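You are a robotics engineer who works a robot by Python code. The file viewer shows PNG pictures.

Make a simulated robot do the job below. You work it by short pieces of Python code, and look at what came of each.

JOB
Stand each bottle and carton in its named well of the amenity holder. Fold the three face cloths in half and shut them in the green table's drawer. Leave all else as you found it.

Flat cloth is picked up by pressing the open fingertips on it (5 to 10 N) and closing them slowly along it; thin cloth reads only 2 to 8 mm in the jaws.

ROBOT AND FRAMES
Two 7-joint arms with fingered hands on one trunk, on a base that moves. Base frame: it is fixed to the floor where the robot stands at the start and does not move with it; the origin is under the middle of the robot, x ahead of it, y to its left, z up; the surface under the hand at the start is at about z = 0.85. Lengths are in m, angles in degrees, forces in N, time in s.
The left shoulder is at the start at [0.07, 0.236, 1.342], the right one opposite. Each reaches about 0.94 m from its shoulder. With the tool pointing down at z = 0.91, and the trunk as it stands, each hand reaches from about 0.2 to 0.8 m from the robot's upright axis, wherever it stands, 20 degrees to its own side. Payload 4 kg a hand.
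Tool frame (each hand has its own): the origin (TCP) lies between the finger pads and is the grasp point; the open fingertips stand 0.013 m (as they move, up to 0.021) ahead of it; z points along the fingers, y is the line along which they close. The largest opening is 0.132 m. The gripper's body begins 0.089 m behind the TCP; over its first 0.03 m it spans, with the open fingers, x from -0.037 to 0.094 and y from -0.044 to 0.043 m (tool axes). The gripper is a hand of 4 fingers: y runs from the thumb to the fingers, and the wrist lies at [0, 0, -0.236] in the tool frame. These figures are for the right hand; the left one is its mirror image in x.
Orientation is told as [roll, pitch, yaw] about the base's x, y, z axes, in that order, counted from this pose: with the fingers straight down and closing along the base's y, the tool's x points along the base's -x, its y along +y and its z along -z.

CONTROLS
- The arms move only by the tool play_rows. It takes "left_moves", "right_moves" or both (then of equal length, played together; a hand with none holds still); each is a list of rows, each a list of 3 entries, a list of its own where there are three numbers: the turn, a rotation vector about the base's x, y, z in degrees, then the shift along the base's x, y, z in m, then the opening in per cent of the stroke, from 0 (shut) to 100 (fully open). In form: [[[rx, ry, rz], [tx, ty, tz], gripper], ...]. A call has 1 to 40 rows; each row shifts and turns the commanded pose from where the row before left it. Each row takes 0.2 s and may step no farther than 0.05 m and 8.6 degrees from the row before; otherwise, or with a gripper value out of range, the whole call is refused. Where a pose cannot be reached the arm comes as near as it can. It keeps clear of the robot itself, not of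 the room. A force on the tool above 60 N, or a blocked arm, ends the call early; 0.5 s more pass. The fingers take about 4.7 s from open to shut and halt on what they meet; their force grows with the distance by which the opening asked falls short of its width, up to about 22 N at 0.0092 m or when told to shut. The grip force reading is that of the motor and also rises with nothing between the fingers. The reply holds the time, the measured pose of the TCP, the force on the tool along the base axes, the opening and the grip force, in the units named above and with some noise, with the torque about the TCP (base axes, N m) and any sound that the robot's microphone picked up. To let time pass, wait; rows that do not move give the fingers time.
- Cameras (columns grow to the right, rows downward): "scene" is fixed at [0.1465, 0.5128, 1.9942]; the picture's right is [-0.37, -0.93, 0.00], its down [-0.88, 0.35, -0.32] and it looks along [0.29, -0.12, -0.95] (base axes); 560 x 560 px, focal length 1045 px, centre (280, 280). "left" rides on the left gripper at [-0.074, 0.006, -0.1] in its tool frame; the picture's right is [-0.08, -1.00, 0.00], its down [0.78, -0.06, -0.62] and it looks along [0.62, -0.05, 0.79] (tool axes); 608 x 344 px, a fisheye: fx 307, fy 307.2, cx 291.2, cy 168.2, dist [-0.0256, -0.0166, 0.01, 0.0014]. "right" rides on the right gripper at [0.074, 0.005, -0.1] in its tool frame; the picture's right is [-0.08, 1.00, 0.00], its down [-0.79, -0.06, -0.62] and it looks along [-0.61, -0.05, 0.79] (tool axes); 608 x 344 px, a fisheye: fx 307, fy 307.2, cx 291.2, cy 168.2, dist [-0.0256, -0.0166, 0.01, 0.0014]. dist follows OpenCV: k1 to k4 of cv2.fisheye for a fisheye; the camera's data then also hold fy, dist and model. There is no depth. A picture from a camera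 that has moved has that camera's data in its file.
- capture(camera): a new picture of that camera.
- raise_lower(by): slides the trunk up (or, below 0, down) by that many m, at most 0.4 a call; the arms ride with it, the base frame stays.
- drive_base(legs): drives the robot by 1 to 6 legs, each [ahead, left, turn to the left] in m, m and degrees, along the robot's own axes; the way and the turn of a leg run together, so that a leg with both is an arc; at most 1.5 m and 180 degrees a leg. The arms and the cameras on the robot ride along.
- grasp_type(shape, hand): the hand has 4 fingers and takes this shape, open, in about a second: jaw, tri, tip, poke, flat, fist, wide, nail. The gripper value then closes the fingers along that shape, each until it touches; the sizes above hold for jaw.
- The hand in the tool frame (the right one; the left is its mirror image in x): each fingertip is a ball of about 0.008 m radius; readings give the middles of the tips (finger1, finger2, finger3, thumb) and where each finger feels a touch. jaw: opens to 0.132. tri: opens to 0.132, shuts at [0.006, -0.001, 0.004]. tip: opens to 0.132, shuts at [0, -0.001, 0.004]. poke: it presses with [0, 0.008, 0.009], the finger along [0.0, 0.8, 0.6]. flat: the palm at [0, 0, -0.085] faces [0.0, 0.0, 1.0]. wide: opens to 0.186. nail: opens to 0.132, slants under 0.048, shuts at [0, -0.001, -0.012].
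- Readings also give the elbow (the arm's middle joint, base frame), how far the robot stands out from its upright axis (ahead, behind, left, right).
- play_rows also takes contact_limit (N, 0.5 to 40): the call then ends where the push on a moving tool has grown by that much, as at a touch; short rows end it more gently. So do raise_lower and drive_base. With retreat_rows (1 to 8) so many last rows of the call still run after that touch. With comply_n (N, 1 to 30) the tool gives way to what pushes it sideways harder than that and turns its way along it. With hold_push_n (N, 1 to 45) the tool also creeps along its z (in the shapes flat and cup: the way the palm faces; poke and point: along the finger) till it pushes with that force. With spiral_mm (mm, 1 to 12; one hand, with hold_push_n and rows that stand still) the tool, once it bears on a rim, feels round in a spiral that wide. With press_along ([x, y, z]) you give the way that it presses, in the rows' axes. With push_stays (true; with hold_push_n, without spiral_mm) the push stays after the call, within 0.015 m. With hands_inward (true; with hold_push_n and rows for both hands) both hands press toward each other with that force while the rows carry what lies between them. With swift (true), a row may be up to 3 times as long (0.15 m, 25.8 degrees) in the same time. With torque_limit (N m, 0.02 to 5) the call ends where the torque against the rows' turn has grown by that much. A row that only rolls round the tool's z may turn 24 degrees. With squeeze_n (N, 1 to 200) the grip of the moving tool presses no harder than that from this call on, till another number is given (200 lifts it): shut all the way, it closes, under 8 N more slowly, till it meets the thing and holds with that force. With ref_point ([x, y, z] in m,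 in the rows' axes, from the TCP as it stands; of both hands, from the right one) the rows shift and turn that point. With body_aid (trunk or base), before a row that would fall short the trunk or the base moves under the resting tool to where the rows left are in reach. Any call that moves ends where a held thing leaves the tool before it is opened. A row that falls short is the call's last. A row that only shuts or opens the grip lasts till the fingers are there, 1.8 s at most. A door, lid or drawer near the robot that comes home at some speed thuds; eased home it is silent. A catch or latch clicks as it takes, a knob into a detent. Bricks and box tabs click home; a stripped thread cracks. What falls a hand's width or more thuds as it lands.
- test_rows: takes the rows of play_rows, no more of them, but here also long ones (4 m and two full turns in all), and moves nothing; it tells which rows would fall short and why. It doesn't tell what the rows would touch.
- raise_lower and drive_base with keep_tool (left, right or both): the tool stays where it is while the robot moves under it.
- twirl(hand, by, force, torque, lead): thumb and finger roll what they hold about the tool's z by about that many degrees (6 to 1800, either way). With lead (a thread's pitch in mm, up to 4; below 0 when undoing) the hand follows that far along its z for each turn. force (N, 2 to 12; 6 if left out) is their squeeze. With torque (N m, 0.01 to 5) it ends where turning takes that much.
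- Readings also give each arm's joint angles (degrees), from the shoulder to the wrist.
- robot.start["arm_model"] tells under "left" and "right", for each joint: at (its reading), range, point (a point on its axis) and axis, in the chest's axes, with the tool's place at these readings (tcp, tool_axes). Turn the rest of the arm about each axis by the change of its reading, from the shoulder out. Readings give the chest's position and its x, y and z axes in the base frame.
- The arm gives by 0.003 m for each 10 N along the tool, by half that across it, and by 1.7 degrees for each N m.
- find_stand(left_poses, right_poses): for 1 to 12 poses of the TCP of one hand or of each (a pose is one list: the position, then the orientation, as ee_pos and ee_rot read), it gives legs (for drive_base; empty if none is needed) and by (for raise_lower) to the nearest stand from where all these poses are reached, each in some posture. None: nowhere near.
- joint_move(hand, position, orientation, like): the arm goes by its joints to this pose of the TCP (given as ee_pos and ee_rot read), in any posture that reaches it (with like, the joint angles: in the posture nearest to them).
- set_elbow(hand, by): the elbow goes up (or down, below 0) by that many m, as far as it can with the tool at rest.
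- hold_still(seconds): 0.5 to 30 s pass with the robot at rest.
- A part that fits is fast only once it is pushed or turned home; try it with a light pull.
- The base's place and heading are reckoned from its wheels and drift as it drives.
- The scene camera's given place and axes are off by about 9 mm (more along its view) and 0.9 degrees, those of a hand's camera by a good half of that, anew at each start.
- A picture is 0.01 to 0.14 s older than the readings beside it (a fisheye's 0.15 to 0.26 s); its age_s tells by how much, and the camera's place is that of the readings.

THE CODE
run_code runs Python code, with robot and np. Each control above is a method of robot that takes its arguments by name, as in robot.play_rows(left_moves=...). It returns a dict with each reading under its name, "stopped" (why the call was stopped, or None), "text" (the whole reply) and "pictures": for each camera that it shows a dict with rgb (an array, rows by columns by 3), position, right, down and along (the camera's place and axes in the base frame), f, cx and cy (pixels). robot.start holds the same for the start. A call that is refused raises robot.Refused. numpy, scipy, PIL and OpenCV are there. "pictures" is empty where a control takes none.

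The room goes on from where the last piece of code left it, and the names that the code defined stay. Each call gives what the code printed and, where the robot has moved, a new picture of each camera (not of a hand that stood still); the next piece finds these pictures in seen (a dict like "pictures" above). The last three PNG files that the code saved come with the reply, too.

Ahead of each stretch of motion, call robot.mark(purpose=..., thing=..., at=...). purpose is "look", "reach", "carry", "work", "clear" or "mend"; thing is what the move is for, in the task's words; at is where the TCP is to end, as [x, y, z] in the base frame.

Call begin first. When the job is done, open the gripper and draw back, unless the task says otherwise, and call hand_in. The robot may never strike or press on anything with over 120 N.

Request:
begin()

```text
The code runs in /workdir/runs/start0.
time: 0.0
left_ee_pos: [0.3519, 0.433, 0.8803]
left_ee_rot: [-0.3, 0.2, 0.2]
left_ft_force: [0.0, 0.0, 0.0]
left_wrist_torque: [0.0, 0.0, 0.0]
left_gripper_width: 0.1319
left_gripper_force: 0.0
left_shape: jaw
left_fingertips: [[-0.0222, 0.0743, 0.0042], [-0.0001, 0.0738, 0.0053], [0.024, 0.0742, 0.0049], [0.0001, -0.076, 0.0042]]
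left_joint angles: [-51.1, 117.9, 3.9, 118.8, -37.4, -5.5, -139.5]
left_elbow: [0.2178, 0.5411, 1.4209]
right_ee_pos: [0.5577, 0.0291, 0.973]
right_ee_rot: [0.3, 0.1, 0.2]
right_ft_force: [0.0, 0.0, 0.0]
right_wrist_torque: [0.0, 0.0, 0.0]
right_gripper_width: 0.1319
right_gripper_force: 0.1
right_shape: jaw
right_fingertips: [[0.0236, 0.0733, 0.005], [0.0003, 0.0736, 0.0052], [-0.0226, 0.0738, 0.0051], [0.0002, -0.0756, 0.0035]]
right_joint angles: [97.4, 0.5, -112.9, 74.4, -69.4, 13.2, 74.6]
right_elbow: [0.416, -0.21, 1.3749]
trunk travel left (down, up): [-0.822, 0.118]
robot x, y, heading: [-0.0017, 0.0021, 0.3]
stands out: [0.61, 0.29, 0.63, 0.3]
chest position: [0.0048, 0.0024, 1.3421]
chest axes: [[1.0, 0.0, -0.0035], [0.0, 1.0, -0.0019], [0.0035, 0.0019, 1.0]]
at 0 s; pictures: scene, right, left
```

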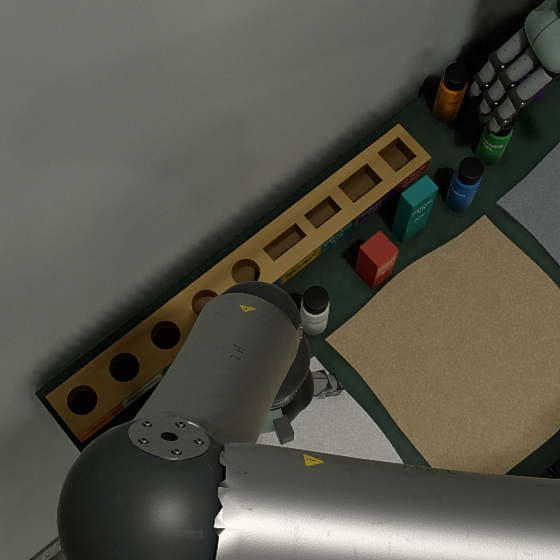

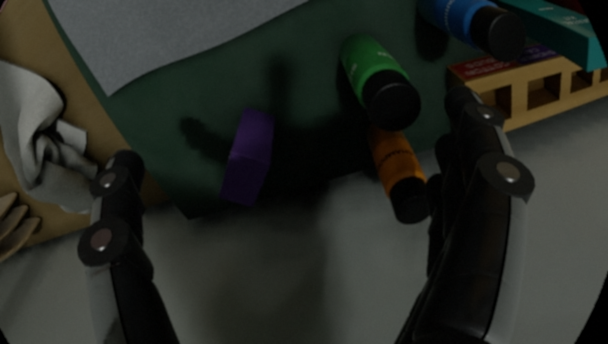

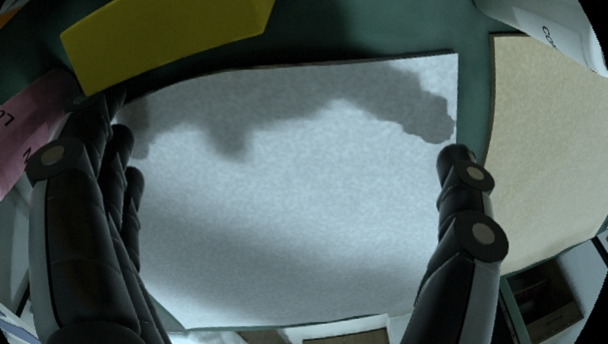

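```python
import numpy as np, cv2, json
from PIL import Image
print(robot.start.keys())
for k,v in robot.start['pictures'].items():
    print(k,{a:(b if a!='rgb' else b.shape) for a,b in v.items()})
print(robot.start['arm_model'])
print([m for m in dir(robot) if not m.startswith('_')])
def save(img,name,s=2,crop=None,gamma=1.0):
    if isinstance(img,dict): img=img['rgb']
    a=np.array(img)
    if crop: a=a[crop[1]:crop[3],crop[0]:crop[2]]
    if gamma!=1: a=(255*(a/255.)**gamma).astype(np.uint8)
    Image.fromarray(a).resize((int(a.shape[1]*s),int(a.shape[0]*s)),Image.BICUBIC).save(name)
P=robot.start['pictures']
save(P['scene'],'s.png',2.2,gamma=.7)
save(P['left'],'l.png',2,gamma=.7)
save(P['right'],'r.png',2,gamma=.6)
```

```text
dict_keys(['stopped', 'text', 'time', 'left_ee_pos', 'left_ee_rot', 'left_ft_force', 'left_wrist_torque', 'left_gripper_width', 'left_gripper_force', 'left_shape', 'left_fingertips', 'left_joint angles', 'left_elbow', 'right_ee_pos', 'right_ee_rot', 'right_ft_force', 'right_wrist_torque', 'right_gripper_width', 'right_gripper_force', 'right_shape', 'right_fingertips', 'right_joint angles', 'right_elbow', 'trunk travel left (down, up)', 'robot x, y, heading', 'stands out', 'chest position', 'chest axes', 'pictures', 'arm_model'])
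scene {'position': array([0.1465, 0.5128, 1.9942]), 'right': array([-0.3681, -0.9298,  0.    ]), 'down': array([-0.8824,  0.3494, -0.3152]), 'along': array([ 0.2931, -0.116 , -0.949 ]), 'f': 1045.0, 'cx': 280.0, 'cy': 280.0, 'age_s': 0.05, 'rgb': (560, 560, 3)}
right {'position': array([0.4838, 0.0328, 1.0731]), 'right': array([0.0732, 0.9973, 0.0023]), 'down': array([ 0.7869, -0.0592,  0.6143]), 'along': array([ 0.6128, -0.0432, -0.7891]), 'f': 307.0, 'cx': 291.2, 'cy': 168.2, 'fy': 307.2, 'dist': array([-0.0256, -0.0166,  0.01  ,  0.0014]), 'model': 'fisheye', 'age_s': 0.235, 'rgb': (344, 608, 3)}
left {'position': array([0.4255, 0.4396, 0.9811]), 'right': array([ 0.0827, -0.9965,  0.0073]), 'down': array([-0.7819, -0.0604,  0.6205]), 'along': array([-0.6179, -0.0571, -0.7842]), 'f': 307.0, 'cx': 291.2, 'cy': 168.2, 'fy': 307.2, 'dist': array([-0.0256, -0.0166,  0.01  ,  0.0014]), 'model': 'fisheye', 'age_s': 0.187, 'rgb': (344, 608, 3)}
{'left': {'at': [-51.13, 117.93, 3.87, 118.78, -37.39, -5.47, -139.49], 'range': [[-66.0, 170.0], [-23.0, 147.0], [-147.0, 147.0], [2.0, 144.0], [-84.0, 84.0], [-115.0, 115.0], [-172.0, 172.0]], 'point': [[0.0653, 0.1597, 0.0008], [0.0653, 0.233, 0.001], [0.1032, 0.325, 0.0319], [0.2128, 0.5387, 0.0809], [0.3498, 0.436, -0.1431], [0.3452, 0.4302, -0.2212], [0.3453, 0.4301, -0.2762]], 'axis': [[0.0, -1.0, -0.0019], [0.6303, 0.0015, -0.7764], [-0.3636, -0.883, -0.2969], [-0.6419, 0.4684, -0.6071], [-0.6437, -0.7594, 0.0947], [-0.763, 0.6464, -0.0034], [-0.003, 0.0016, 1.0]], 'slides': [False, False, False, False, False, False, False], 'tcp': [0.3459, 0.4298, -0.4575], 'tool_axes': [[-1.0, -0.0042, -0.003], [-0.0042, 1.0, -0.0017], [0.003, -0.0016, -1.0]]}, 'right': {'at': [97.36, 0.55, -112.88, 74.35, -69.42, 13.19, 74.58], 'range': [[-66.0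, 170.0], [-23.0, 147.0], [-147.0, 147.0], [2.0, 144.0], [-84.0, 84.0], [-115.0, 115.0], [-172.0, 172.0]], 'point': [[0.0653, -0.1648, 0.0002], [0.0653, -0.2381, 0.0001], [0.1686, -0.2391, 0.0138], [0.4115, -0.2125, 0.0337], [0.5321, 0.0274, -0.0523], [0.5497, 0.0234, -0.1287], [0.5499, 0.0239, -0.1836]], 'axis': [[0.0, -1.0, -0.0019], [0.1316, 0.0019, -0.9913], [0.9913, -0.0098, 0.1316], [-0.1176, 0.387, 0.9146], [0.9384, -0.2581, 0.2299], [0.263, 0.9648, 0.0099], [0.0043, 0.0091, -0.9999]], 'slides': [False, False, False, False, False, False, False], 'tcp': [0.5507, 0.0255, -0.365], 'tool_axes': [[-1.0, -0.0031, -0.0043], [-0.0031, 1.0, 0.009], [0.0043, 0.0091, -0.9999]]}}
['Refused', 'start']
at 0 s; pictures: s.png, l.png, r.png
```

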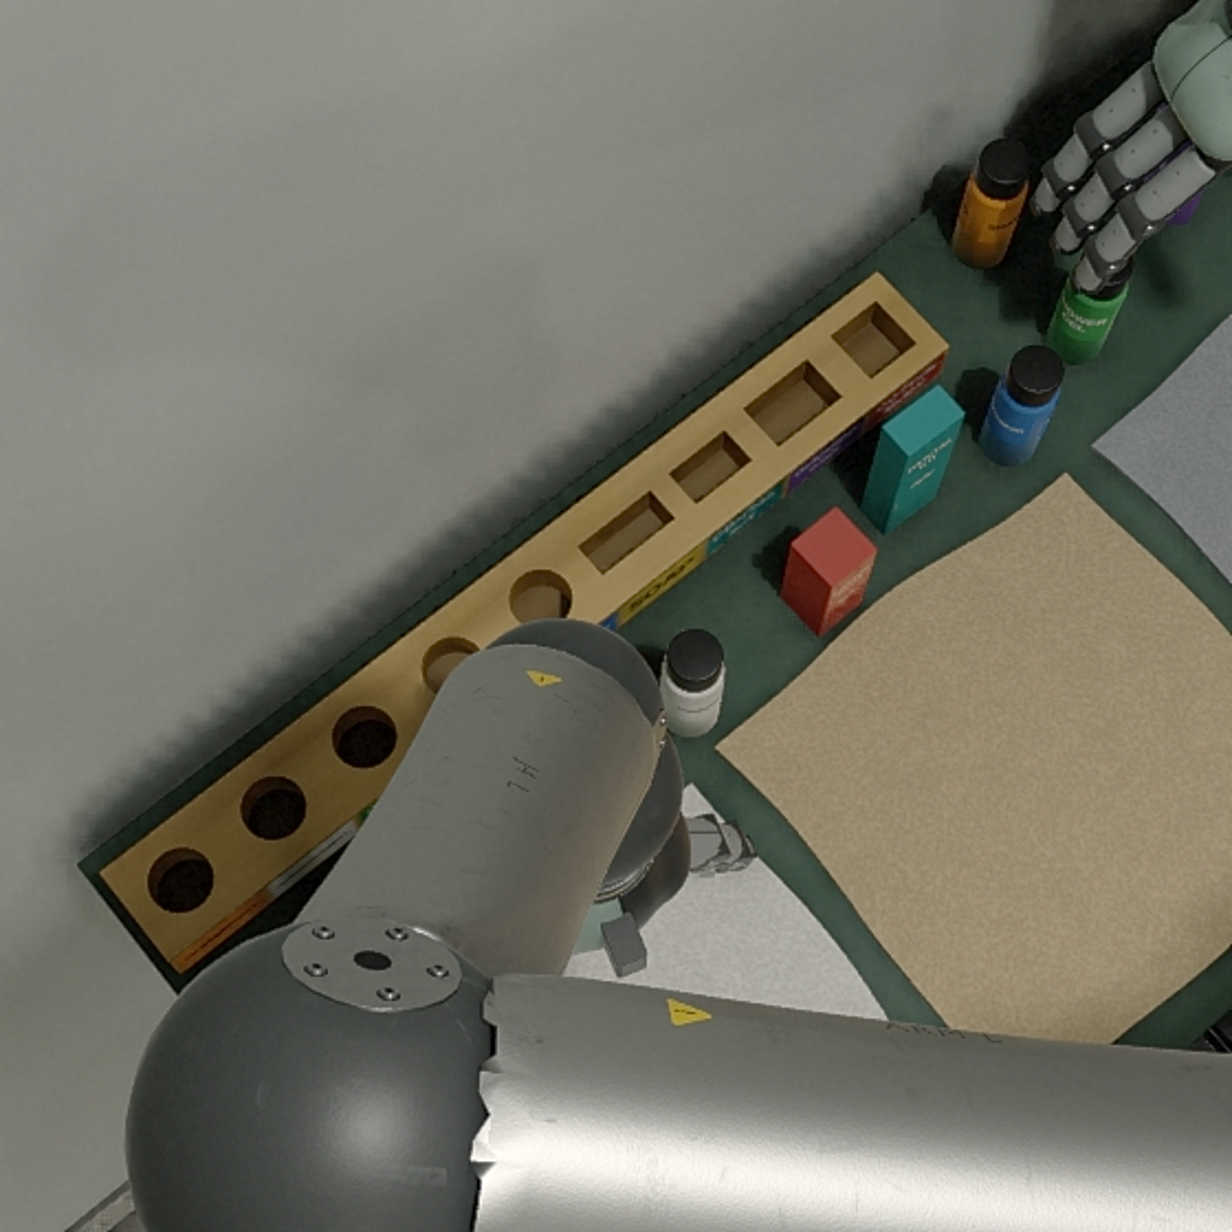

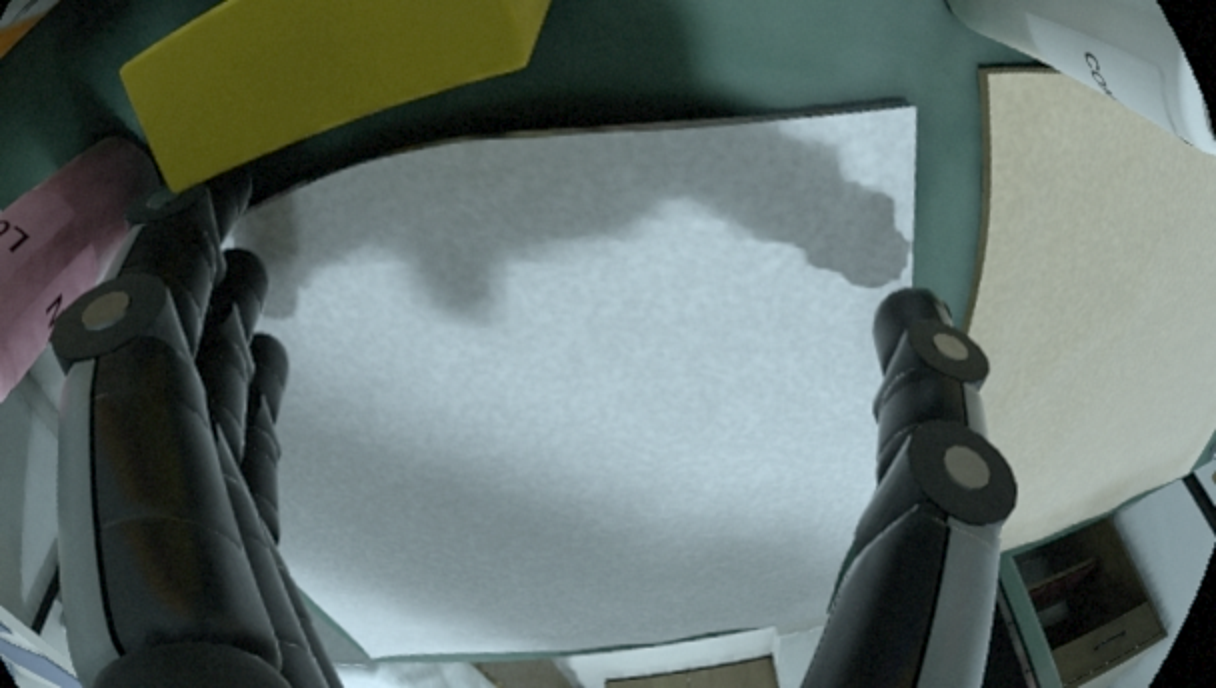

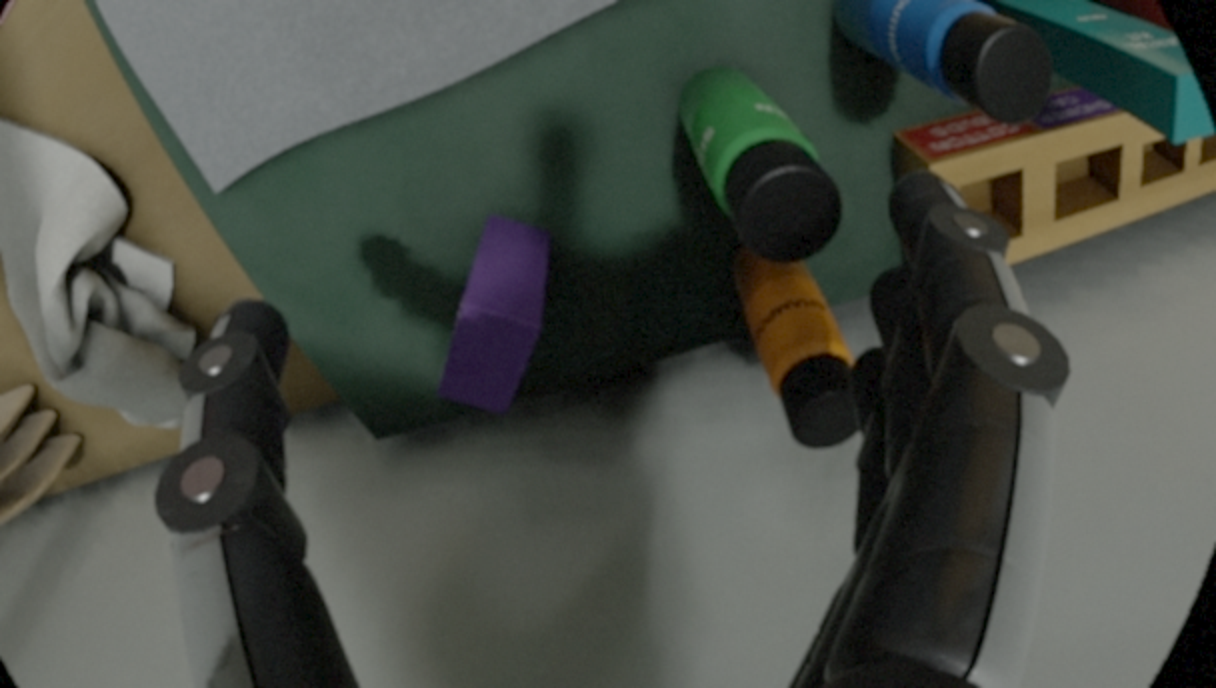

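```python
from scipy.spatial.transform import Rotation as Rot
np.set_printoptions(precision=4,suppress=True,linewidth=150)
def ray(c,u,v):
    if c.get('model')=='fisheye':
        K=np.array([[c['f'],0,c['cx']],[0,c['fy'],c['cy']],[0,0,1]])
        xd=(u-c['cx'])/c['f']; yd=(v-c['cy'])/c['fy']; td=np.hypot(xd,yd); k=c['dist']
        t=td
        for _ in range(20):
            f=t*(1+k[0]*t**2+k[1]*t**4+k[2]*t**6+k[3]*t**8)-td
            df=1+3*k[0]*t**2+5*k[1]*t**4+7*k[2]*t**6+9*k[3]*t**8
            t-=f/df
        s=np.sin(t)/max(td,1e-9)
        d=np.array(c['right'])*xd*s+np.array(c['down'])*yd*s+np.array(c['along'])*np.cos(t)
    else:
        d=np.array(c['right'])*(u-c['cx'])/c['f']+np.array(c['down'])*(v-c['cy'])/c['f']+np.array(c['along'])
    return d/np.linalg.norm(d)
def bp(c,u,v,z):
    d=ray(c,u,v); p=np.array(c['position']); return p+d*(z-p[2])/d[2]
def proj(c,X):
    X=np.atleast_2d(X)-np.array(c['position'])
    x=X@np.array(c['right']); y=X@np.array(c['down']); z=X@np.array(c['along'])
    if c.get('model')=='fisheye':
        r=np.hypot(x,y); t=np.arctan2(r,z); k=c['dist']
        td=t*(1+k[0]*t**2+k[1]*t**4+k[2]*t**6+k[3]*t**8)
        o=np.stack([c['cx']+c['f']*td*x/np.maximum(r,1e-9),c['cy']+c['fy']*td*y/np.maximum(r,1e-9)],1)
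        o[t>1.5]=-1000
    else:
        o=np.stack([c['cx']+c['f']*x/z,c['cy']+c['f']*y/z],1)
    return o
def tri(obs):
    A=np.zeros((3,3)); b=np.zeros(3)
    for c,u,v in obs:
        d=ray(c,u,v); M=np.eye(3)-np.outer(d,d); A+=M; b+=M@np.array(c['position'])
    X=np.linalg.solve(A,b)
    return X,[proj(c,X)[0]-[u,v] for c,u,v in obs]
def ortho(c,z,x0,x1,y0,y1,res=0.001,gamma=.7):
    # picture: up=+x, left=+y
    xs=np.arange(x1,x0,-res); ys=np.arange(y1,y0,-res)
    XX,YY=np.meshgrid(xs,ys,indexing='ij')
    uv=proj(c,np.stack([XX.ravel(),YY.ravel(),np.full(XX.size,z)],1)).astype(np.float32)
    im=cv2.remap(np.ascontiguousarray(c['rgb']),uv[:,0].reshape(XX.shape),uv[:,1].reshape(XX.shape),cv2.INTER_CUBIC)
    im=(255*(im/255.)**gamma).astype(np.uint8)
    for x in np.arange(np.ceil(x0/.05)*.05,x1,.05):
        r=int(round((x1-x)/res)); cv2.line(im,(0,r),(8,r),(255,255,0),1); cv2.putText(im,'%.2f'%x,(9,r+4),0,.4,(255,255,0),1)
        for y in np.arange(np.ceil(y0/.05)*.05,y1,.05):
            cc=int(round((y1-y)/res)); cv2.drawMarker(im,(cc,r),(255,0,255),cv2.MARKER_CROSS,5,1)
    for y in np.arange(np.ceil(y0/.05)*.05,y1,.05):
        cc=int(round((y1-y)/res)); cv2.putText(im,'%.2f'%y,(cc-14,12),0,.4,(255,255,0),1)
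    return im
S0=P['scene'];L0=P['left'];R0=P['right']
Image.fromarray(ortho(S0,.85,.05,.85,-.3,.85,.001)).save('o1.png')
Image.fromarray(ortho(L0,.85,.05,.85,-.3,.85,.001)).save('o2.png')
Image.fromarray(ortho(R0,.85,.05,.85,-.5,.65,.001,.55)).save('o3.png')
```

```text
at 0 s; pictures: o1.png, o2.png, o3.png
```

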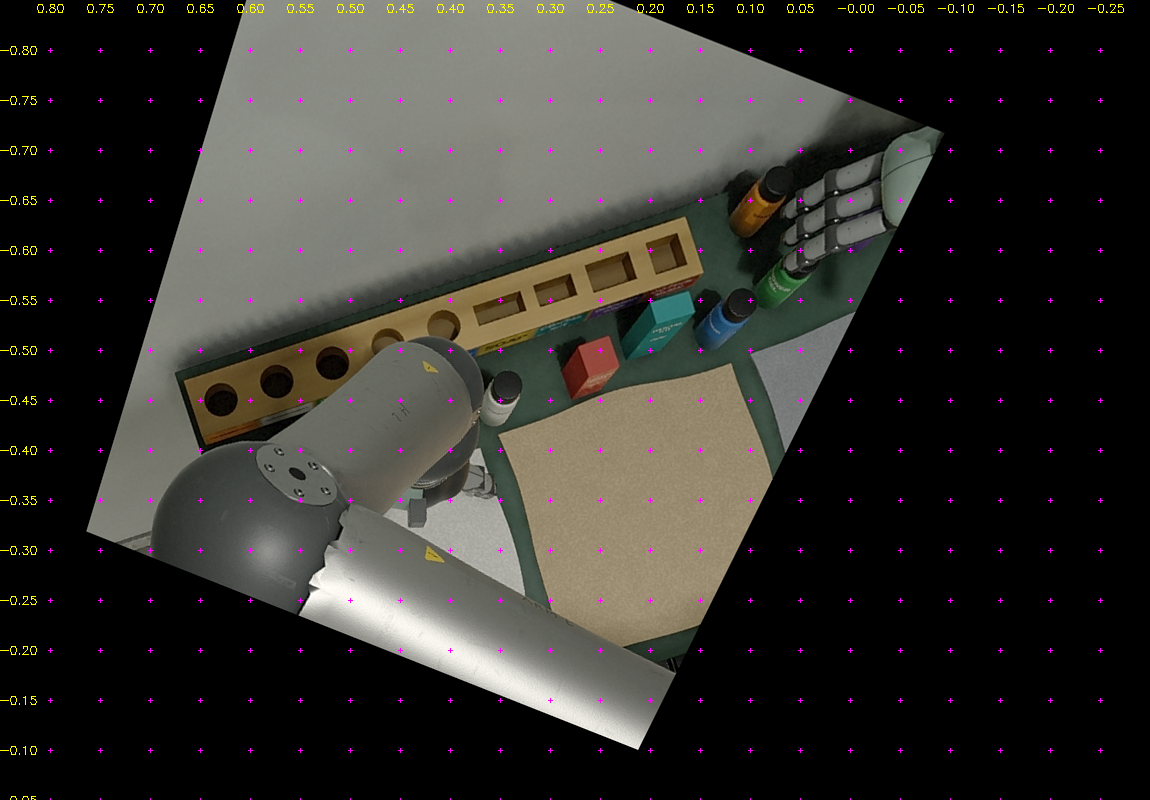

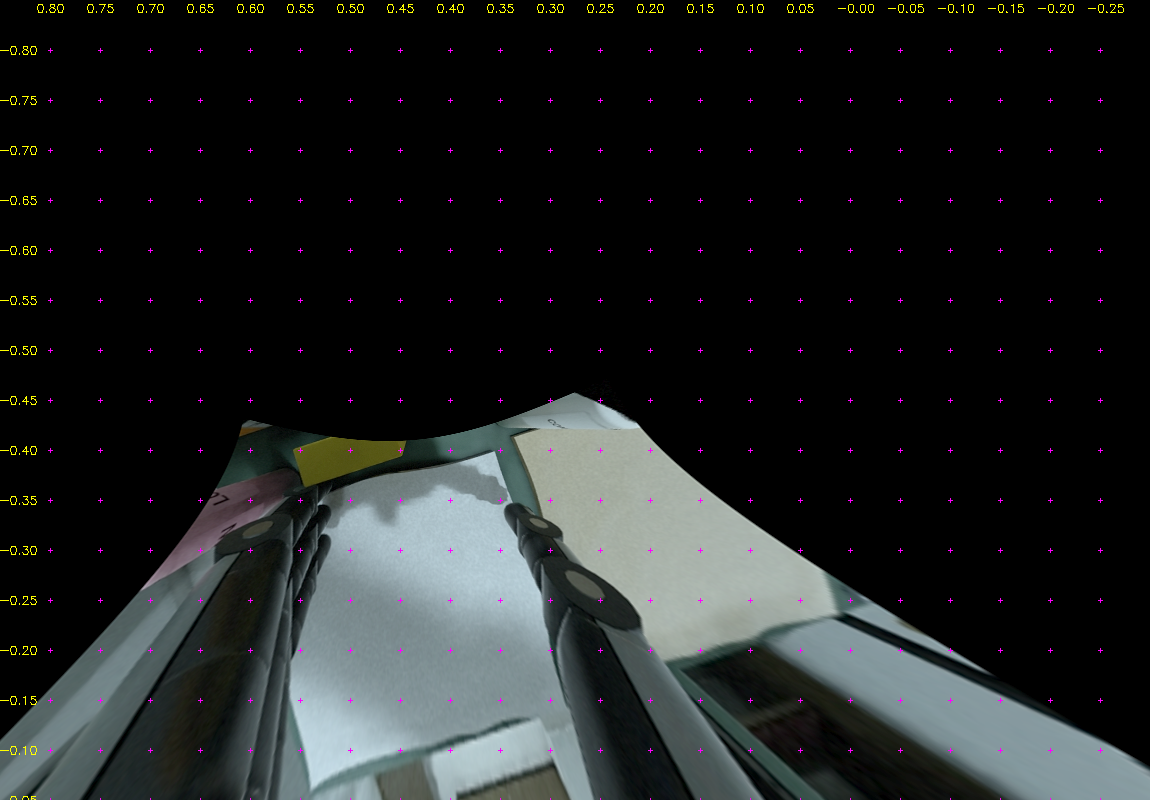

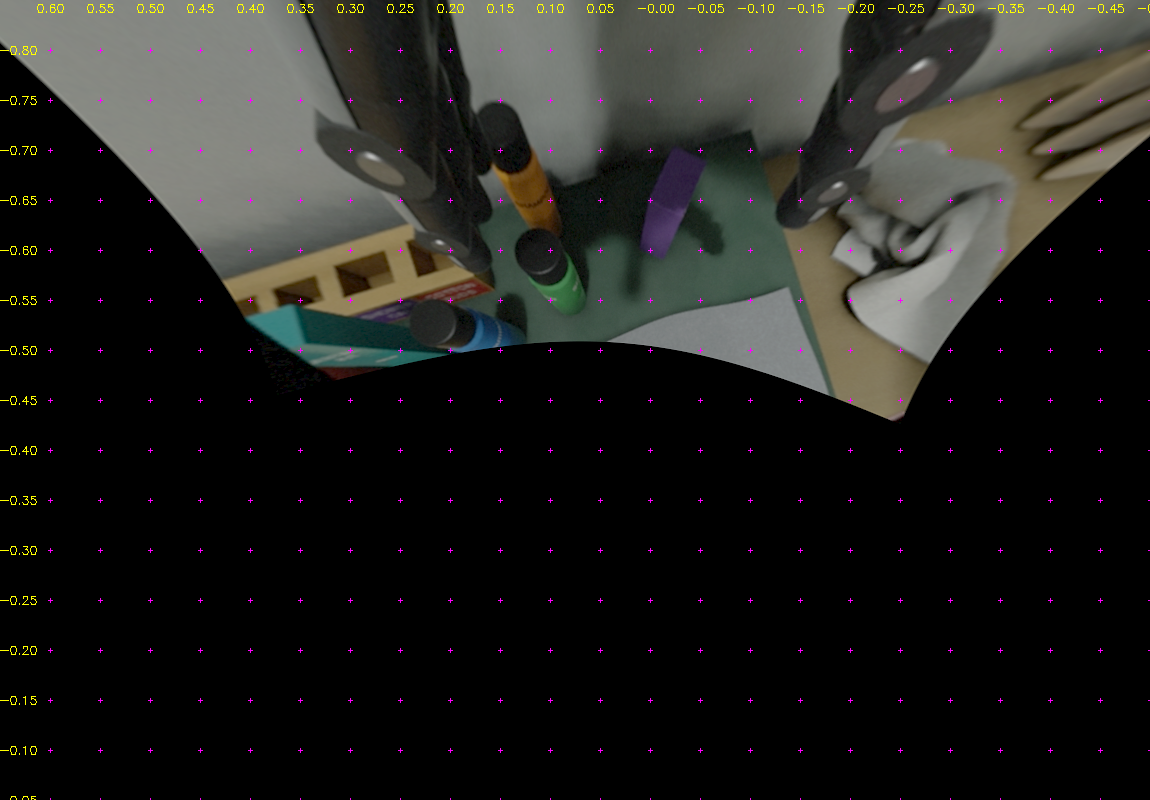

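```python
def cap(cam,n=1):
    ims=[]
    for i in range(n):
        r=robot.capture(camera=cam); c=r['pictures'][cam]; ims.append(c['rgb'].astype(np.float32))
    c=dict(c); c['rgb']=np.clip(np.mean(ims,0)+.5,0,255).astype(np.uint8); c['st']={k:v for k,v in r.items() if k not in('pictures','text')}
    return c
S0=cap('scene',4);R0=cap('right',4);L0=cap('left',4)
print(S0['st'])
def sp(u,v,s): return ((u+.5)/s-.5,(v+.5)/s-.5)
for n,a,b in [('blue cap',(1036,369),(1012,72)),('orange cap',(1003,160),(826,418)),('holder FR top',(949,346),(932,160)),('green base',(1075,342),(718,95))]:
    print(n,tri([(S0,*sp(*a,2.2)),(R0,*sp(*b,2))]))
for n,a,b in [('tan',(716,747),(979,67)),('white',(693,784),(916,107))]:
    print(n,tri([(S0,*sp(*a,2.2)),(L0,*sp(*b,2))]))
save(S0,'s.png',5,crop=(260,50,530,320),gamma=.7)
save(R0,'r.png',4,crop=(300,0,608,240),gamma=.55)
save(L0,'l.png',4,crop=(300,120,608,344),gamma=.55)
```

```text
{'stopped': None, 'taken': ''}
blue cap (array([0.5122, 0.1411, 0.9422]), [array([1.318 , 2.4685]), array([0.7415, 5.9283])])
orange cap (array([0.6315, 0.1051, 0.9361]), [array([-0.0563,  0.1311]), array([-0.1659,  0.3084])])
holder FR top (array([0.5626, 0.1576, 0.8819]), [array([0.7892, 2.3542]), array([-0.0039,  3.9035])])
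green base (array([0.5516, 0.0808, 0.8469]), [array([1.5218, 2.8993]), array([0.8793, 5.043 ])])
tan (array([0.4137, 0.3525, 0.865 ]), [array([ 0.1432, -1.9152]), array([-3.1566,  2.7719])])
white (array([0.4002, 0.3698, 0.8681]), [array([ 0.8825, -3.0078]), array([-6.4506,  3.8622])])
at 0 s; pictures: s.png, r.png, l.png
```

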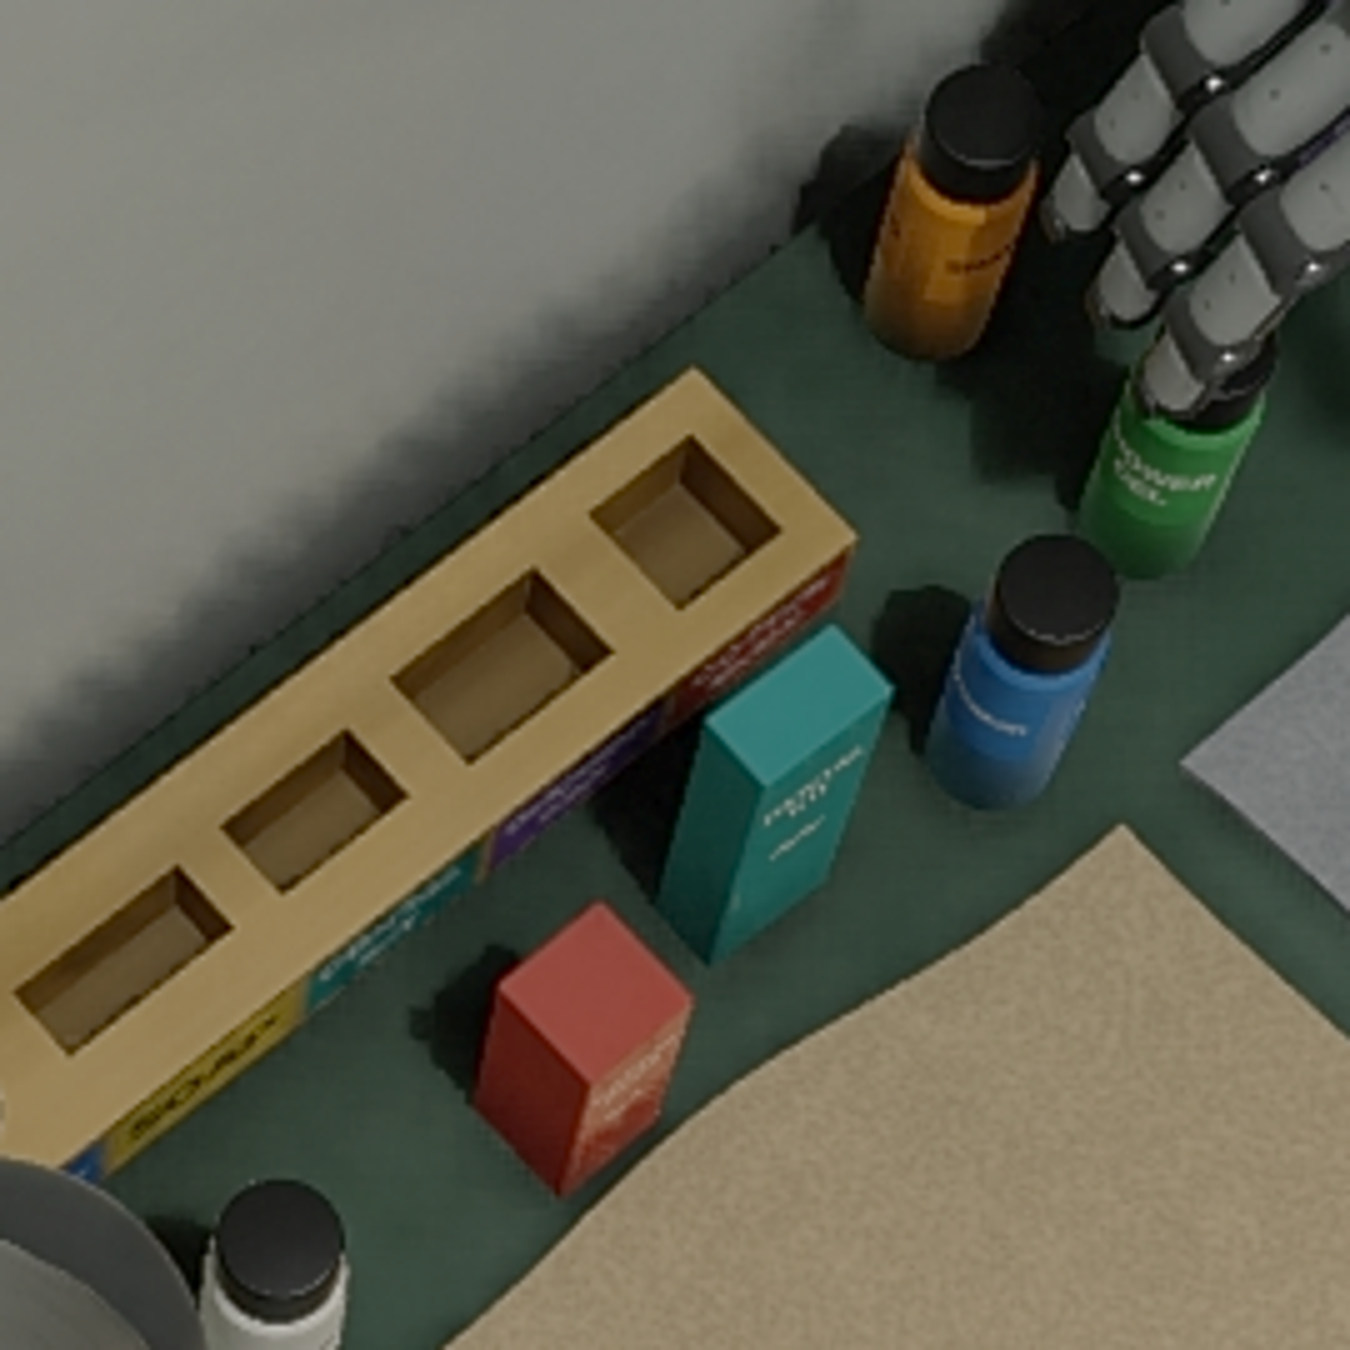

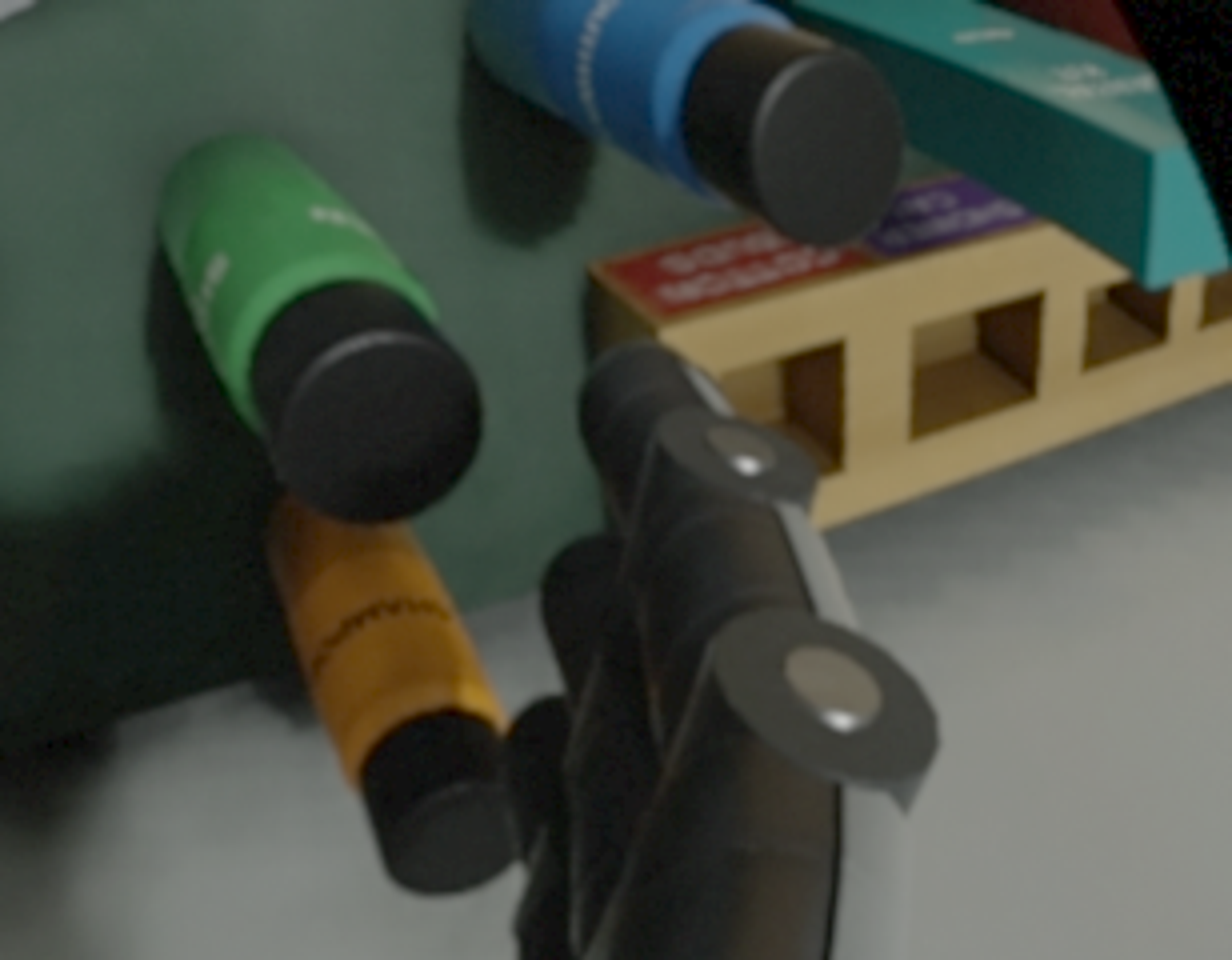

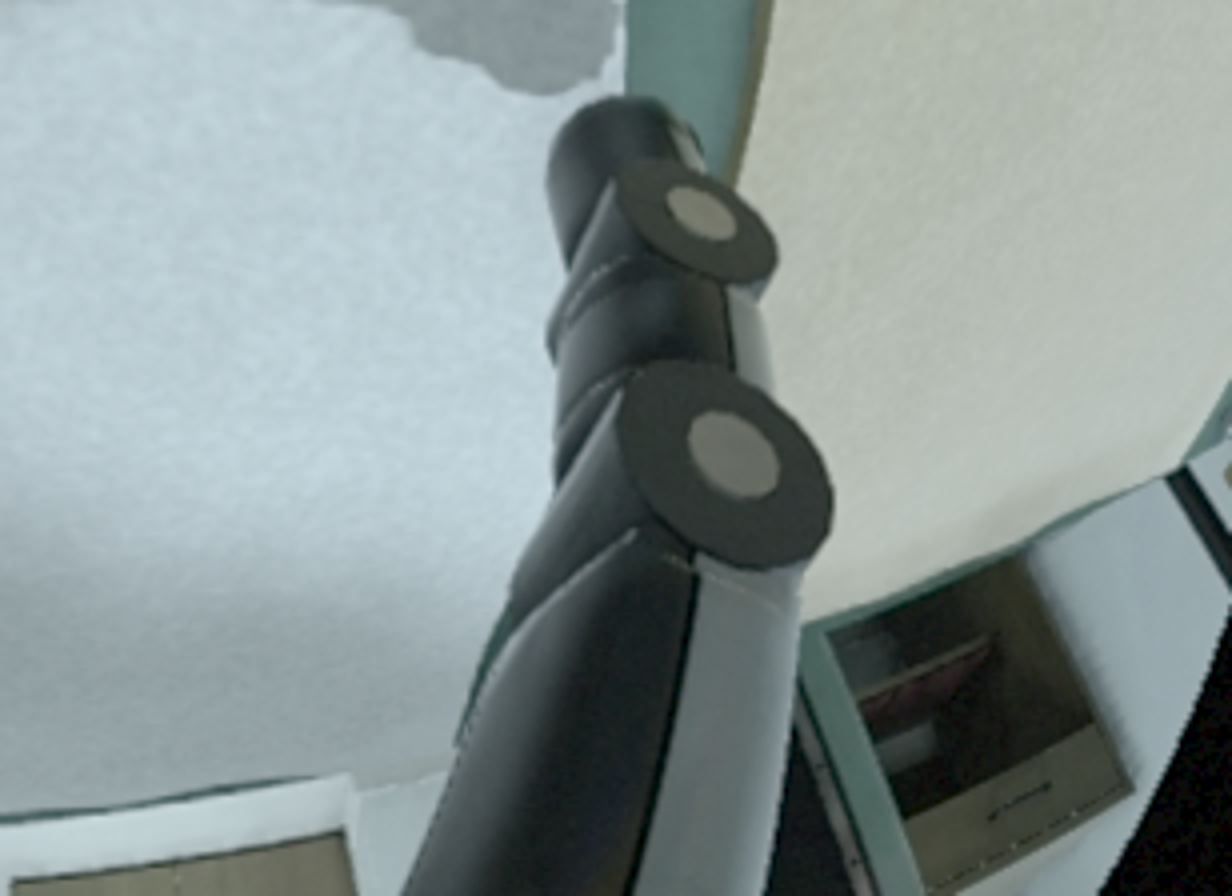

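```python
def c5(u,v): return (260+(u+.5)/5-.5,50+(v+.5)/5-.5)
ZH=.885
hb=[bp(S0,*c5(693,366),ZH),bp(S0,*sp(100,874,2.2),ZH)]
hf=[bp(S0,*c5(858,537),ZH),bp(S0,*sp(171,963,2.2),ZH)]
d=hb[1]-hb[0]; print('ang',np.degrees(np.arctan2(d[1],d[0]))-90, np.linalg.norm(d))
d=hf[1]-hf[0]; print('ang',np.degrees(np.arctan2(d[1],d[0]))-90, np.linalg.norm(d))
TH=np.radians(17.5)
U=np.array([np.cos(TH),np.sin(TH),0]);V=np.array([-np.sin(TH),np.cos(TH),0]);Z=np.array([0,0,1.])
def uv(p): p=np.array(p); return np.array([p@U,p@V,p[2]])
def W(u,v,z): return U*u+V*v+Z*z
print('holder',[uv(p) for p in hb+hf])
print('wall',uv(bp(S0,*c5(810,232),.85)),uv(bp(S0,*c5(0,848),.85)),uv(bp(S0,*sp(79,864,2.2),.85)))
wells={'red':[(588,516),(692,434),(783,529),(680,612)],'purple':[(388,680),(534,567),(615,652),(469,765)],'teal':[(219,827),(346,729),(410,795),(283,893)],'soap':[(13,993),(180,864),(235,927),(69,1057)]}
for k,q in wells.items():
    p=np.array([uv(bp(S0,*c5(*a),ZH)) for a in q]); print(k,p.mean(0),np.linalg.norm(p-np.roll(p,1,0),axis=1))
for q in [(181,880),(273,808),(365,737),(453,668),(541,598)]:
    print(uv(bp(S0,*sp(*q,2.2),ZH)))
def height(c,top,bot,z0=.85):
    b=bp(c,*bot,z0); d=ray(c,*top); p=np.array(c['position'])
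    t=((b-p)[:2]@d[:2])/(d[:2]@d[:2]); return (p+t*d)[2]
print('holder h',height(S0,c5(858,537),c5(843,598)))
for n,t,b,q in [('teal',(765,787),(711,968),[(705,718),(833,623),(894,689),(765,787)]),('red',(589,1082),(561,1198),[(497,987),(600,900),(694,998),(589,1082)])]:
    h=height(S0,c5(*t),c5(*b)); p=np.array([uv(bp(S0,*c5(*a),h)) for a in q]); d=p[0]-p[1]+p[3]-p[2]
    print(n,h,p.mean(0),np.linalg.norm(p-np.roll(p,1,0),axis=1),np.degrees(np.arctan2(d[1],d[0]))-90)
h=height(R0,sp(459,311,2),sp(490,216,2)); h2=height(R0,sp(541,327,2),sp(550,233,2)); print(h,h2)
p=np.array([uv(bp(R0,*sp(*a,2),h)) for a in [(459,311),(541,327),(505,412),(441,396)]]);print(p,np.linalg.norm(p-np.roll(p,1,0),axis=1))
save(R0,'r.png',6,crop=(190,80,320,230),gamma=.5)
save(S0,'s.png',5,crop=(10,250,290,470),gamma=.6)
```

```text
ang 18.29107059720924 0.5114130781388463
ang 18.304816654963417 0.5106820211741226
holder [array([ 0.6435, -0.0183,  0.885 ]), array([0.6364, 0.4931, 0.885 ]), array([ 0.586, -0.019,  0.885]), array([0.5788, 0.4916, 0.885 ])]
wall [ 0.6639 -0.0792  0.85  ] [0.6625 0.1764 0.85  ] [0.6581 0.4999 0.85  ]
red [0.614  0.0096 0.885 ] [0.0319 0.0327 0.0318 0.0325]
purple [0.6135 0.0665 0.885 ] [0.0279 0.0447 0.0281 0.0445]
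teal [0.613  0.1231 0.885 ] [0.0217 0.0381 0.0218 0.0379]
soap [0.6122 0.1798 0.885 ] [0.0199 0.0491 0.0197 0.0489]
[0.6089 0.464  0.885 ]
[0.6096 0.4075 0.885 ]
[0.61   0.3502 0.885 ]
[0.6107 0.294  0.885 ]
[0.6119 0.2363 0.885 ]
holder h 0.8834581006055215
teal 0.9602436069833238 [0.5447 0.0484 0.9602] [0.0201 0.0361 0.0198 0.0365] -0.879439137594801
red 0.9308172795460146 [0.5291 0.1163 0.9308] [0.0291 0.0306 0.0301 0.0302] 1.371098438502571
0.9174044909390219 0.9142737620926653
[[ 0.5599 -0.1912  0.9174]
 [ 0.5754 -0.1696  0.9174]
 [ 0.6054 -0.1973  0.9174]
 [ 0.59   -0.2154  0.9174]] [0.0387 0.0266 0.0409 0.0237]
at 0 s; pictures: r.png, s.png
```

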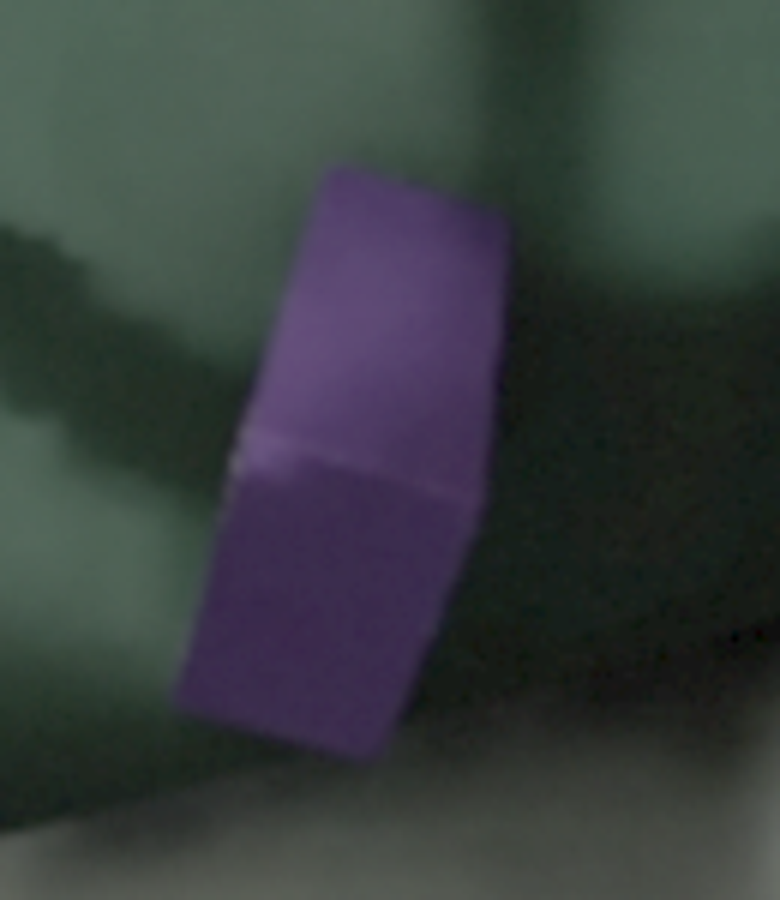

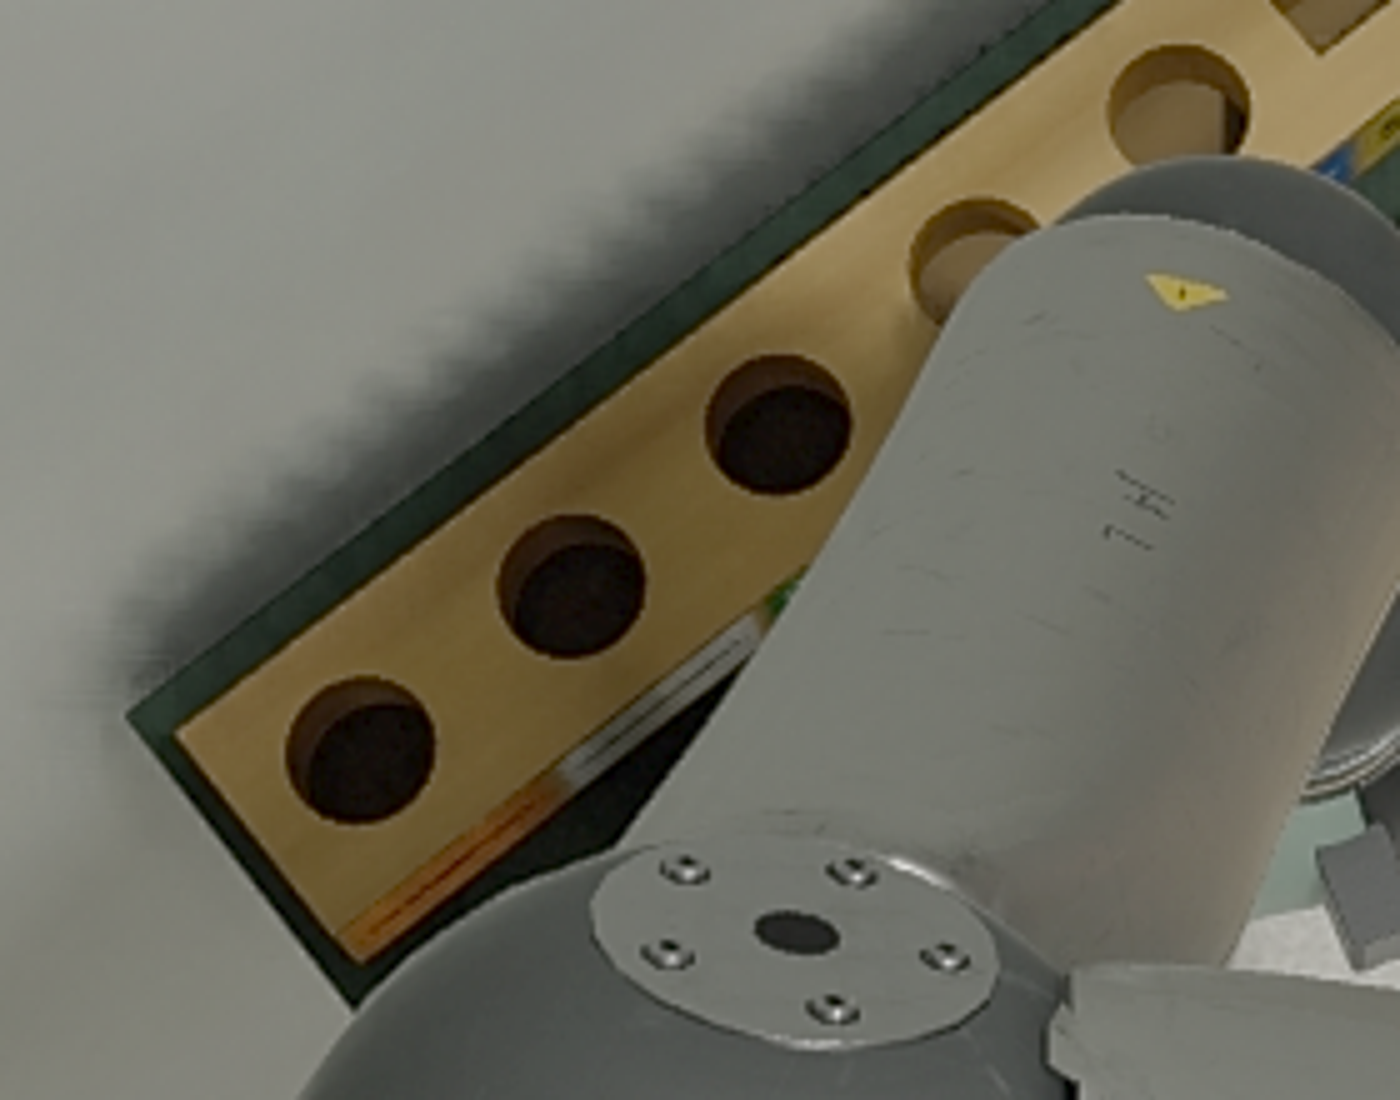

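```python
TH=np.radians(18.3)
U=np.array([np.cos(TH),np.sin(TH),0]);V=np.array([-np.sin(TH),np.cos(TH),0])
Rbase=np.diag([-1.,1,-1])
def Rrpy(r): return Rot.from_euler('xyz',r,degrees=True).as_matrix()@Rbase
def rpy(R): return Rot.from_matrix(R@Rbase.T).as_euler('xyz',degrees=True)
def Rz(a): return Rot.from_euler('z',a,degrees=True).as_matrix()
def Ry(a): return Rot.from_euler('y',a,degrees=True).as_matrix()
def Rx(a): return Rot.from_euler('x',a,degrees=True).as_matrix()
def ori(hand,yaw,tilt):
    return Rz(yaw)@Ry(-tilt)@(Rz(180) if hand=='left' else np.eye(3))@Rbase
ST=dict(robot.start)
CMD={h:[np.array(ST[h+'_ee_pos']),Rrpy(ST[h+'_ee_rot']),100.] for h in('left','right')}
def pose(h): return np.array(ST[h+'_ee_pos']),Rrpy(ST[h+'_ee_rot'])
def show(r,hs=('left','right')):
    print('t',r.get('time'),'stopped:',r.get('stopped'))
    for h in hs:
        print(h,'pos',np.array(r[h+'_ee_pos']),'uv',uv(r[h+'_ee_pos']),'rot',r[h+'_ee_rot'],'F',r[h+'_ft_force'],'T',r[h+'_wrist_torque'],'w',r[h+'_gripper_width'],'gf',r[h+'_gripper_force'],'j',r[h+'_joint angles'])
    known=('time','left_','right_','trunk','robot x','stands','chest')
    for l in r['text'].split('\n'):
        if not l.startswith(known) or 'touch' in l or 'mean' in l: print('  |',l)
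def upd(r):
    global ST
    ST=dict(r); return r
def pct(w): return float(np.clip(w/.132*100,0,100))
def traj(p0,R0_,g0,wps,step=.03,astep=7.5,blend=.03,n=None,ease=True):
    """wps: (p,R,g); rounded corners; returns poses"""
    Ps=[np.array(p0,float)];Rs=[R0_];Gs=[g0]
    for w in wps:
        Ps.append(np.array(w[0],float) if w[0] is not None else Ps[-1]);Rs.append(w[1] if len(w)>1 and w[1] is not None else Rs[-1]);Gs.append(w[2] if len(w)>2 and w[2] is not None else Gs[-1])
    dp=[];dR=[];dg=[]
    for i in range(len(Ps)-1):
        rv=Rot.from_matrix(Rs[i+1]@Rs[i].T).as_rotvec()
        for t in np.linspace(0,1,101)[(1 if i else 0):]:
            dp.append(Ps[i]+(Ps[i+1]-Ps[i])*t); dR.append(Rot.from_rotvec(rv*t).as_matrix()@Rs[i]); dg.append(Gs[i+1])
    dp=np.array(dp)
    for i in range(1,len(Ps)-1):
        a=np.linalg.norm(Ps[i]-Ps[i-1]);b=np.linalg.norm(Ps[i+1]-Ps[i])
        if min(a,b)<1e-4 or blend<=0: continue
        d=min(blend,.45*a,.45*b);i0=int(round(100*i-100*d/a));i1=int(round(100*i+100*d/b))
        A,B=dp[i0].copy(),dp[i1].copy()
        for k in range(i0,i1+1):
            t=(.5*(k-i0)/max(100*i-i0,1)) if k<=100*i else .5+.5*(k-100*i)/max(i1-100*i,1)
            dp[k]=(1-t)**2*A+2*t*(1-t)*Ps[i]+t*t*B
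    rr=Rot.from_matrix(np.array(dR))
    cost=np.maximum(np.linalg.norm(np.diff(dp,axis=0),axis=1)/step,np.degrees((rr[1:]*rr[:-1].inv()).magnitude())/astep)+1e-9
    s=np.r_[0,np.cumsum(cost)]
    m=max(1,int(np.ceil(s[-1]+(1 if ease and s[-1]>2 else 0)))) if n is None else n
    wts=np.ones(m)
    if ease and m>=4: wts[0]=wts[-1]=.5
    ss=np.cumsum(wts)/wts.sum()*s[-1]
    out=[]
    for x in ss:
        f=np.interp(x,s,np.arange(len(s)));k=min(int(f),len(s)-2);t=f-k
        R=Rot.from_rotvec((rr[k+1]*rr[k].inv()).as_rotvec()*t).as_matrix()@dR[k]
        out.append((dp[k]*(1-t)+dp[k+1]*t,R,dg[k+1]))
    return out
def torows(p0,R0_,poses):
    rows=[]
    for p,R,g in poses:
        rows.append([np.degrees(Rot.from_matrix(R@R0_.T).as_rotvec()).tolist(),(p-p0).tolist(),float(g)]);p0,R0_=p,R
    return rows
def plan(h,wps,**k):
    p,R=pose(h); ps=traj(p,R,CMD[h][2],wps,**k); return torows(p,R,ps),ps
def test(h,wps,**k):
    rows,_=plan(h,wps,**k); r=robot.test_rows(**{h+'_moves':rows}); print(len(rows),r['text'])
def go(h,wps,opt={},quiet=False,**k):
    rows,ps=plan(h,wps,**k)
    for i in range(0,len(rows),40):
        r=upd(robot.play_rows(**{h+'_moves':rows[i:i+40]},**opt))
        if r['stopped']: break
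    CMD[h]=list(ps[-1])
    if not quiet: show(r,(h,))
    return r
wl=[(np.array([.352,.433,.965]),None,100),(W(.47,.31,1.0),ori('left',18.3-98,5),70),(W(.50,.315,1.0),ori('left',18.3,12),50)]
test('left',wl)
test('right',[(W(.575,-.20,.975),ori('right',68,12),50),(W(.58,-.20,.905),None,50)])
```

```text
31 every row is in reach
left fingertips at the last pose, as now bent (base frame): [[0.378, 0.379, 0.992], [0.399, 0.386, 0.997], [0.42, 0.393, 1.001], [0.352, 0.528, 0.998]]
13 every row is in reach
right fingertips at the last pose, as now bent (base frame): [[0.535, -0.001, 0.896], [0.544, 0.02, 0.901], [0.552, 0.041, 0.906], [0.682, -0.036, 0.902]]
at 0 s; pictures: scene
```

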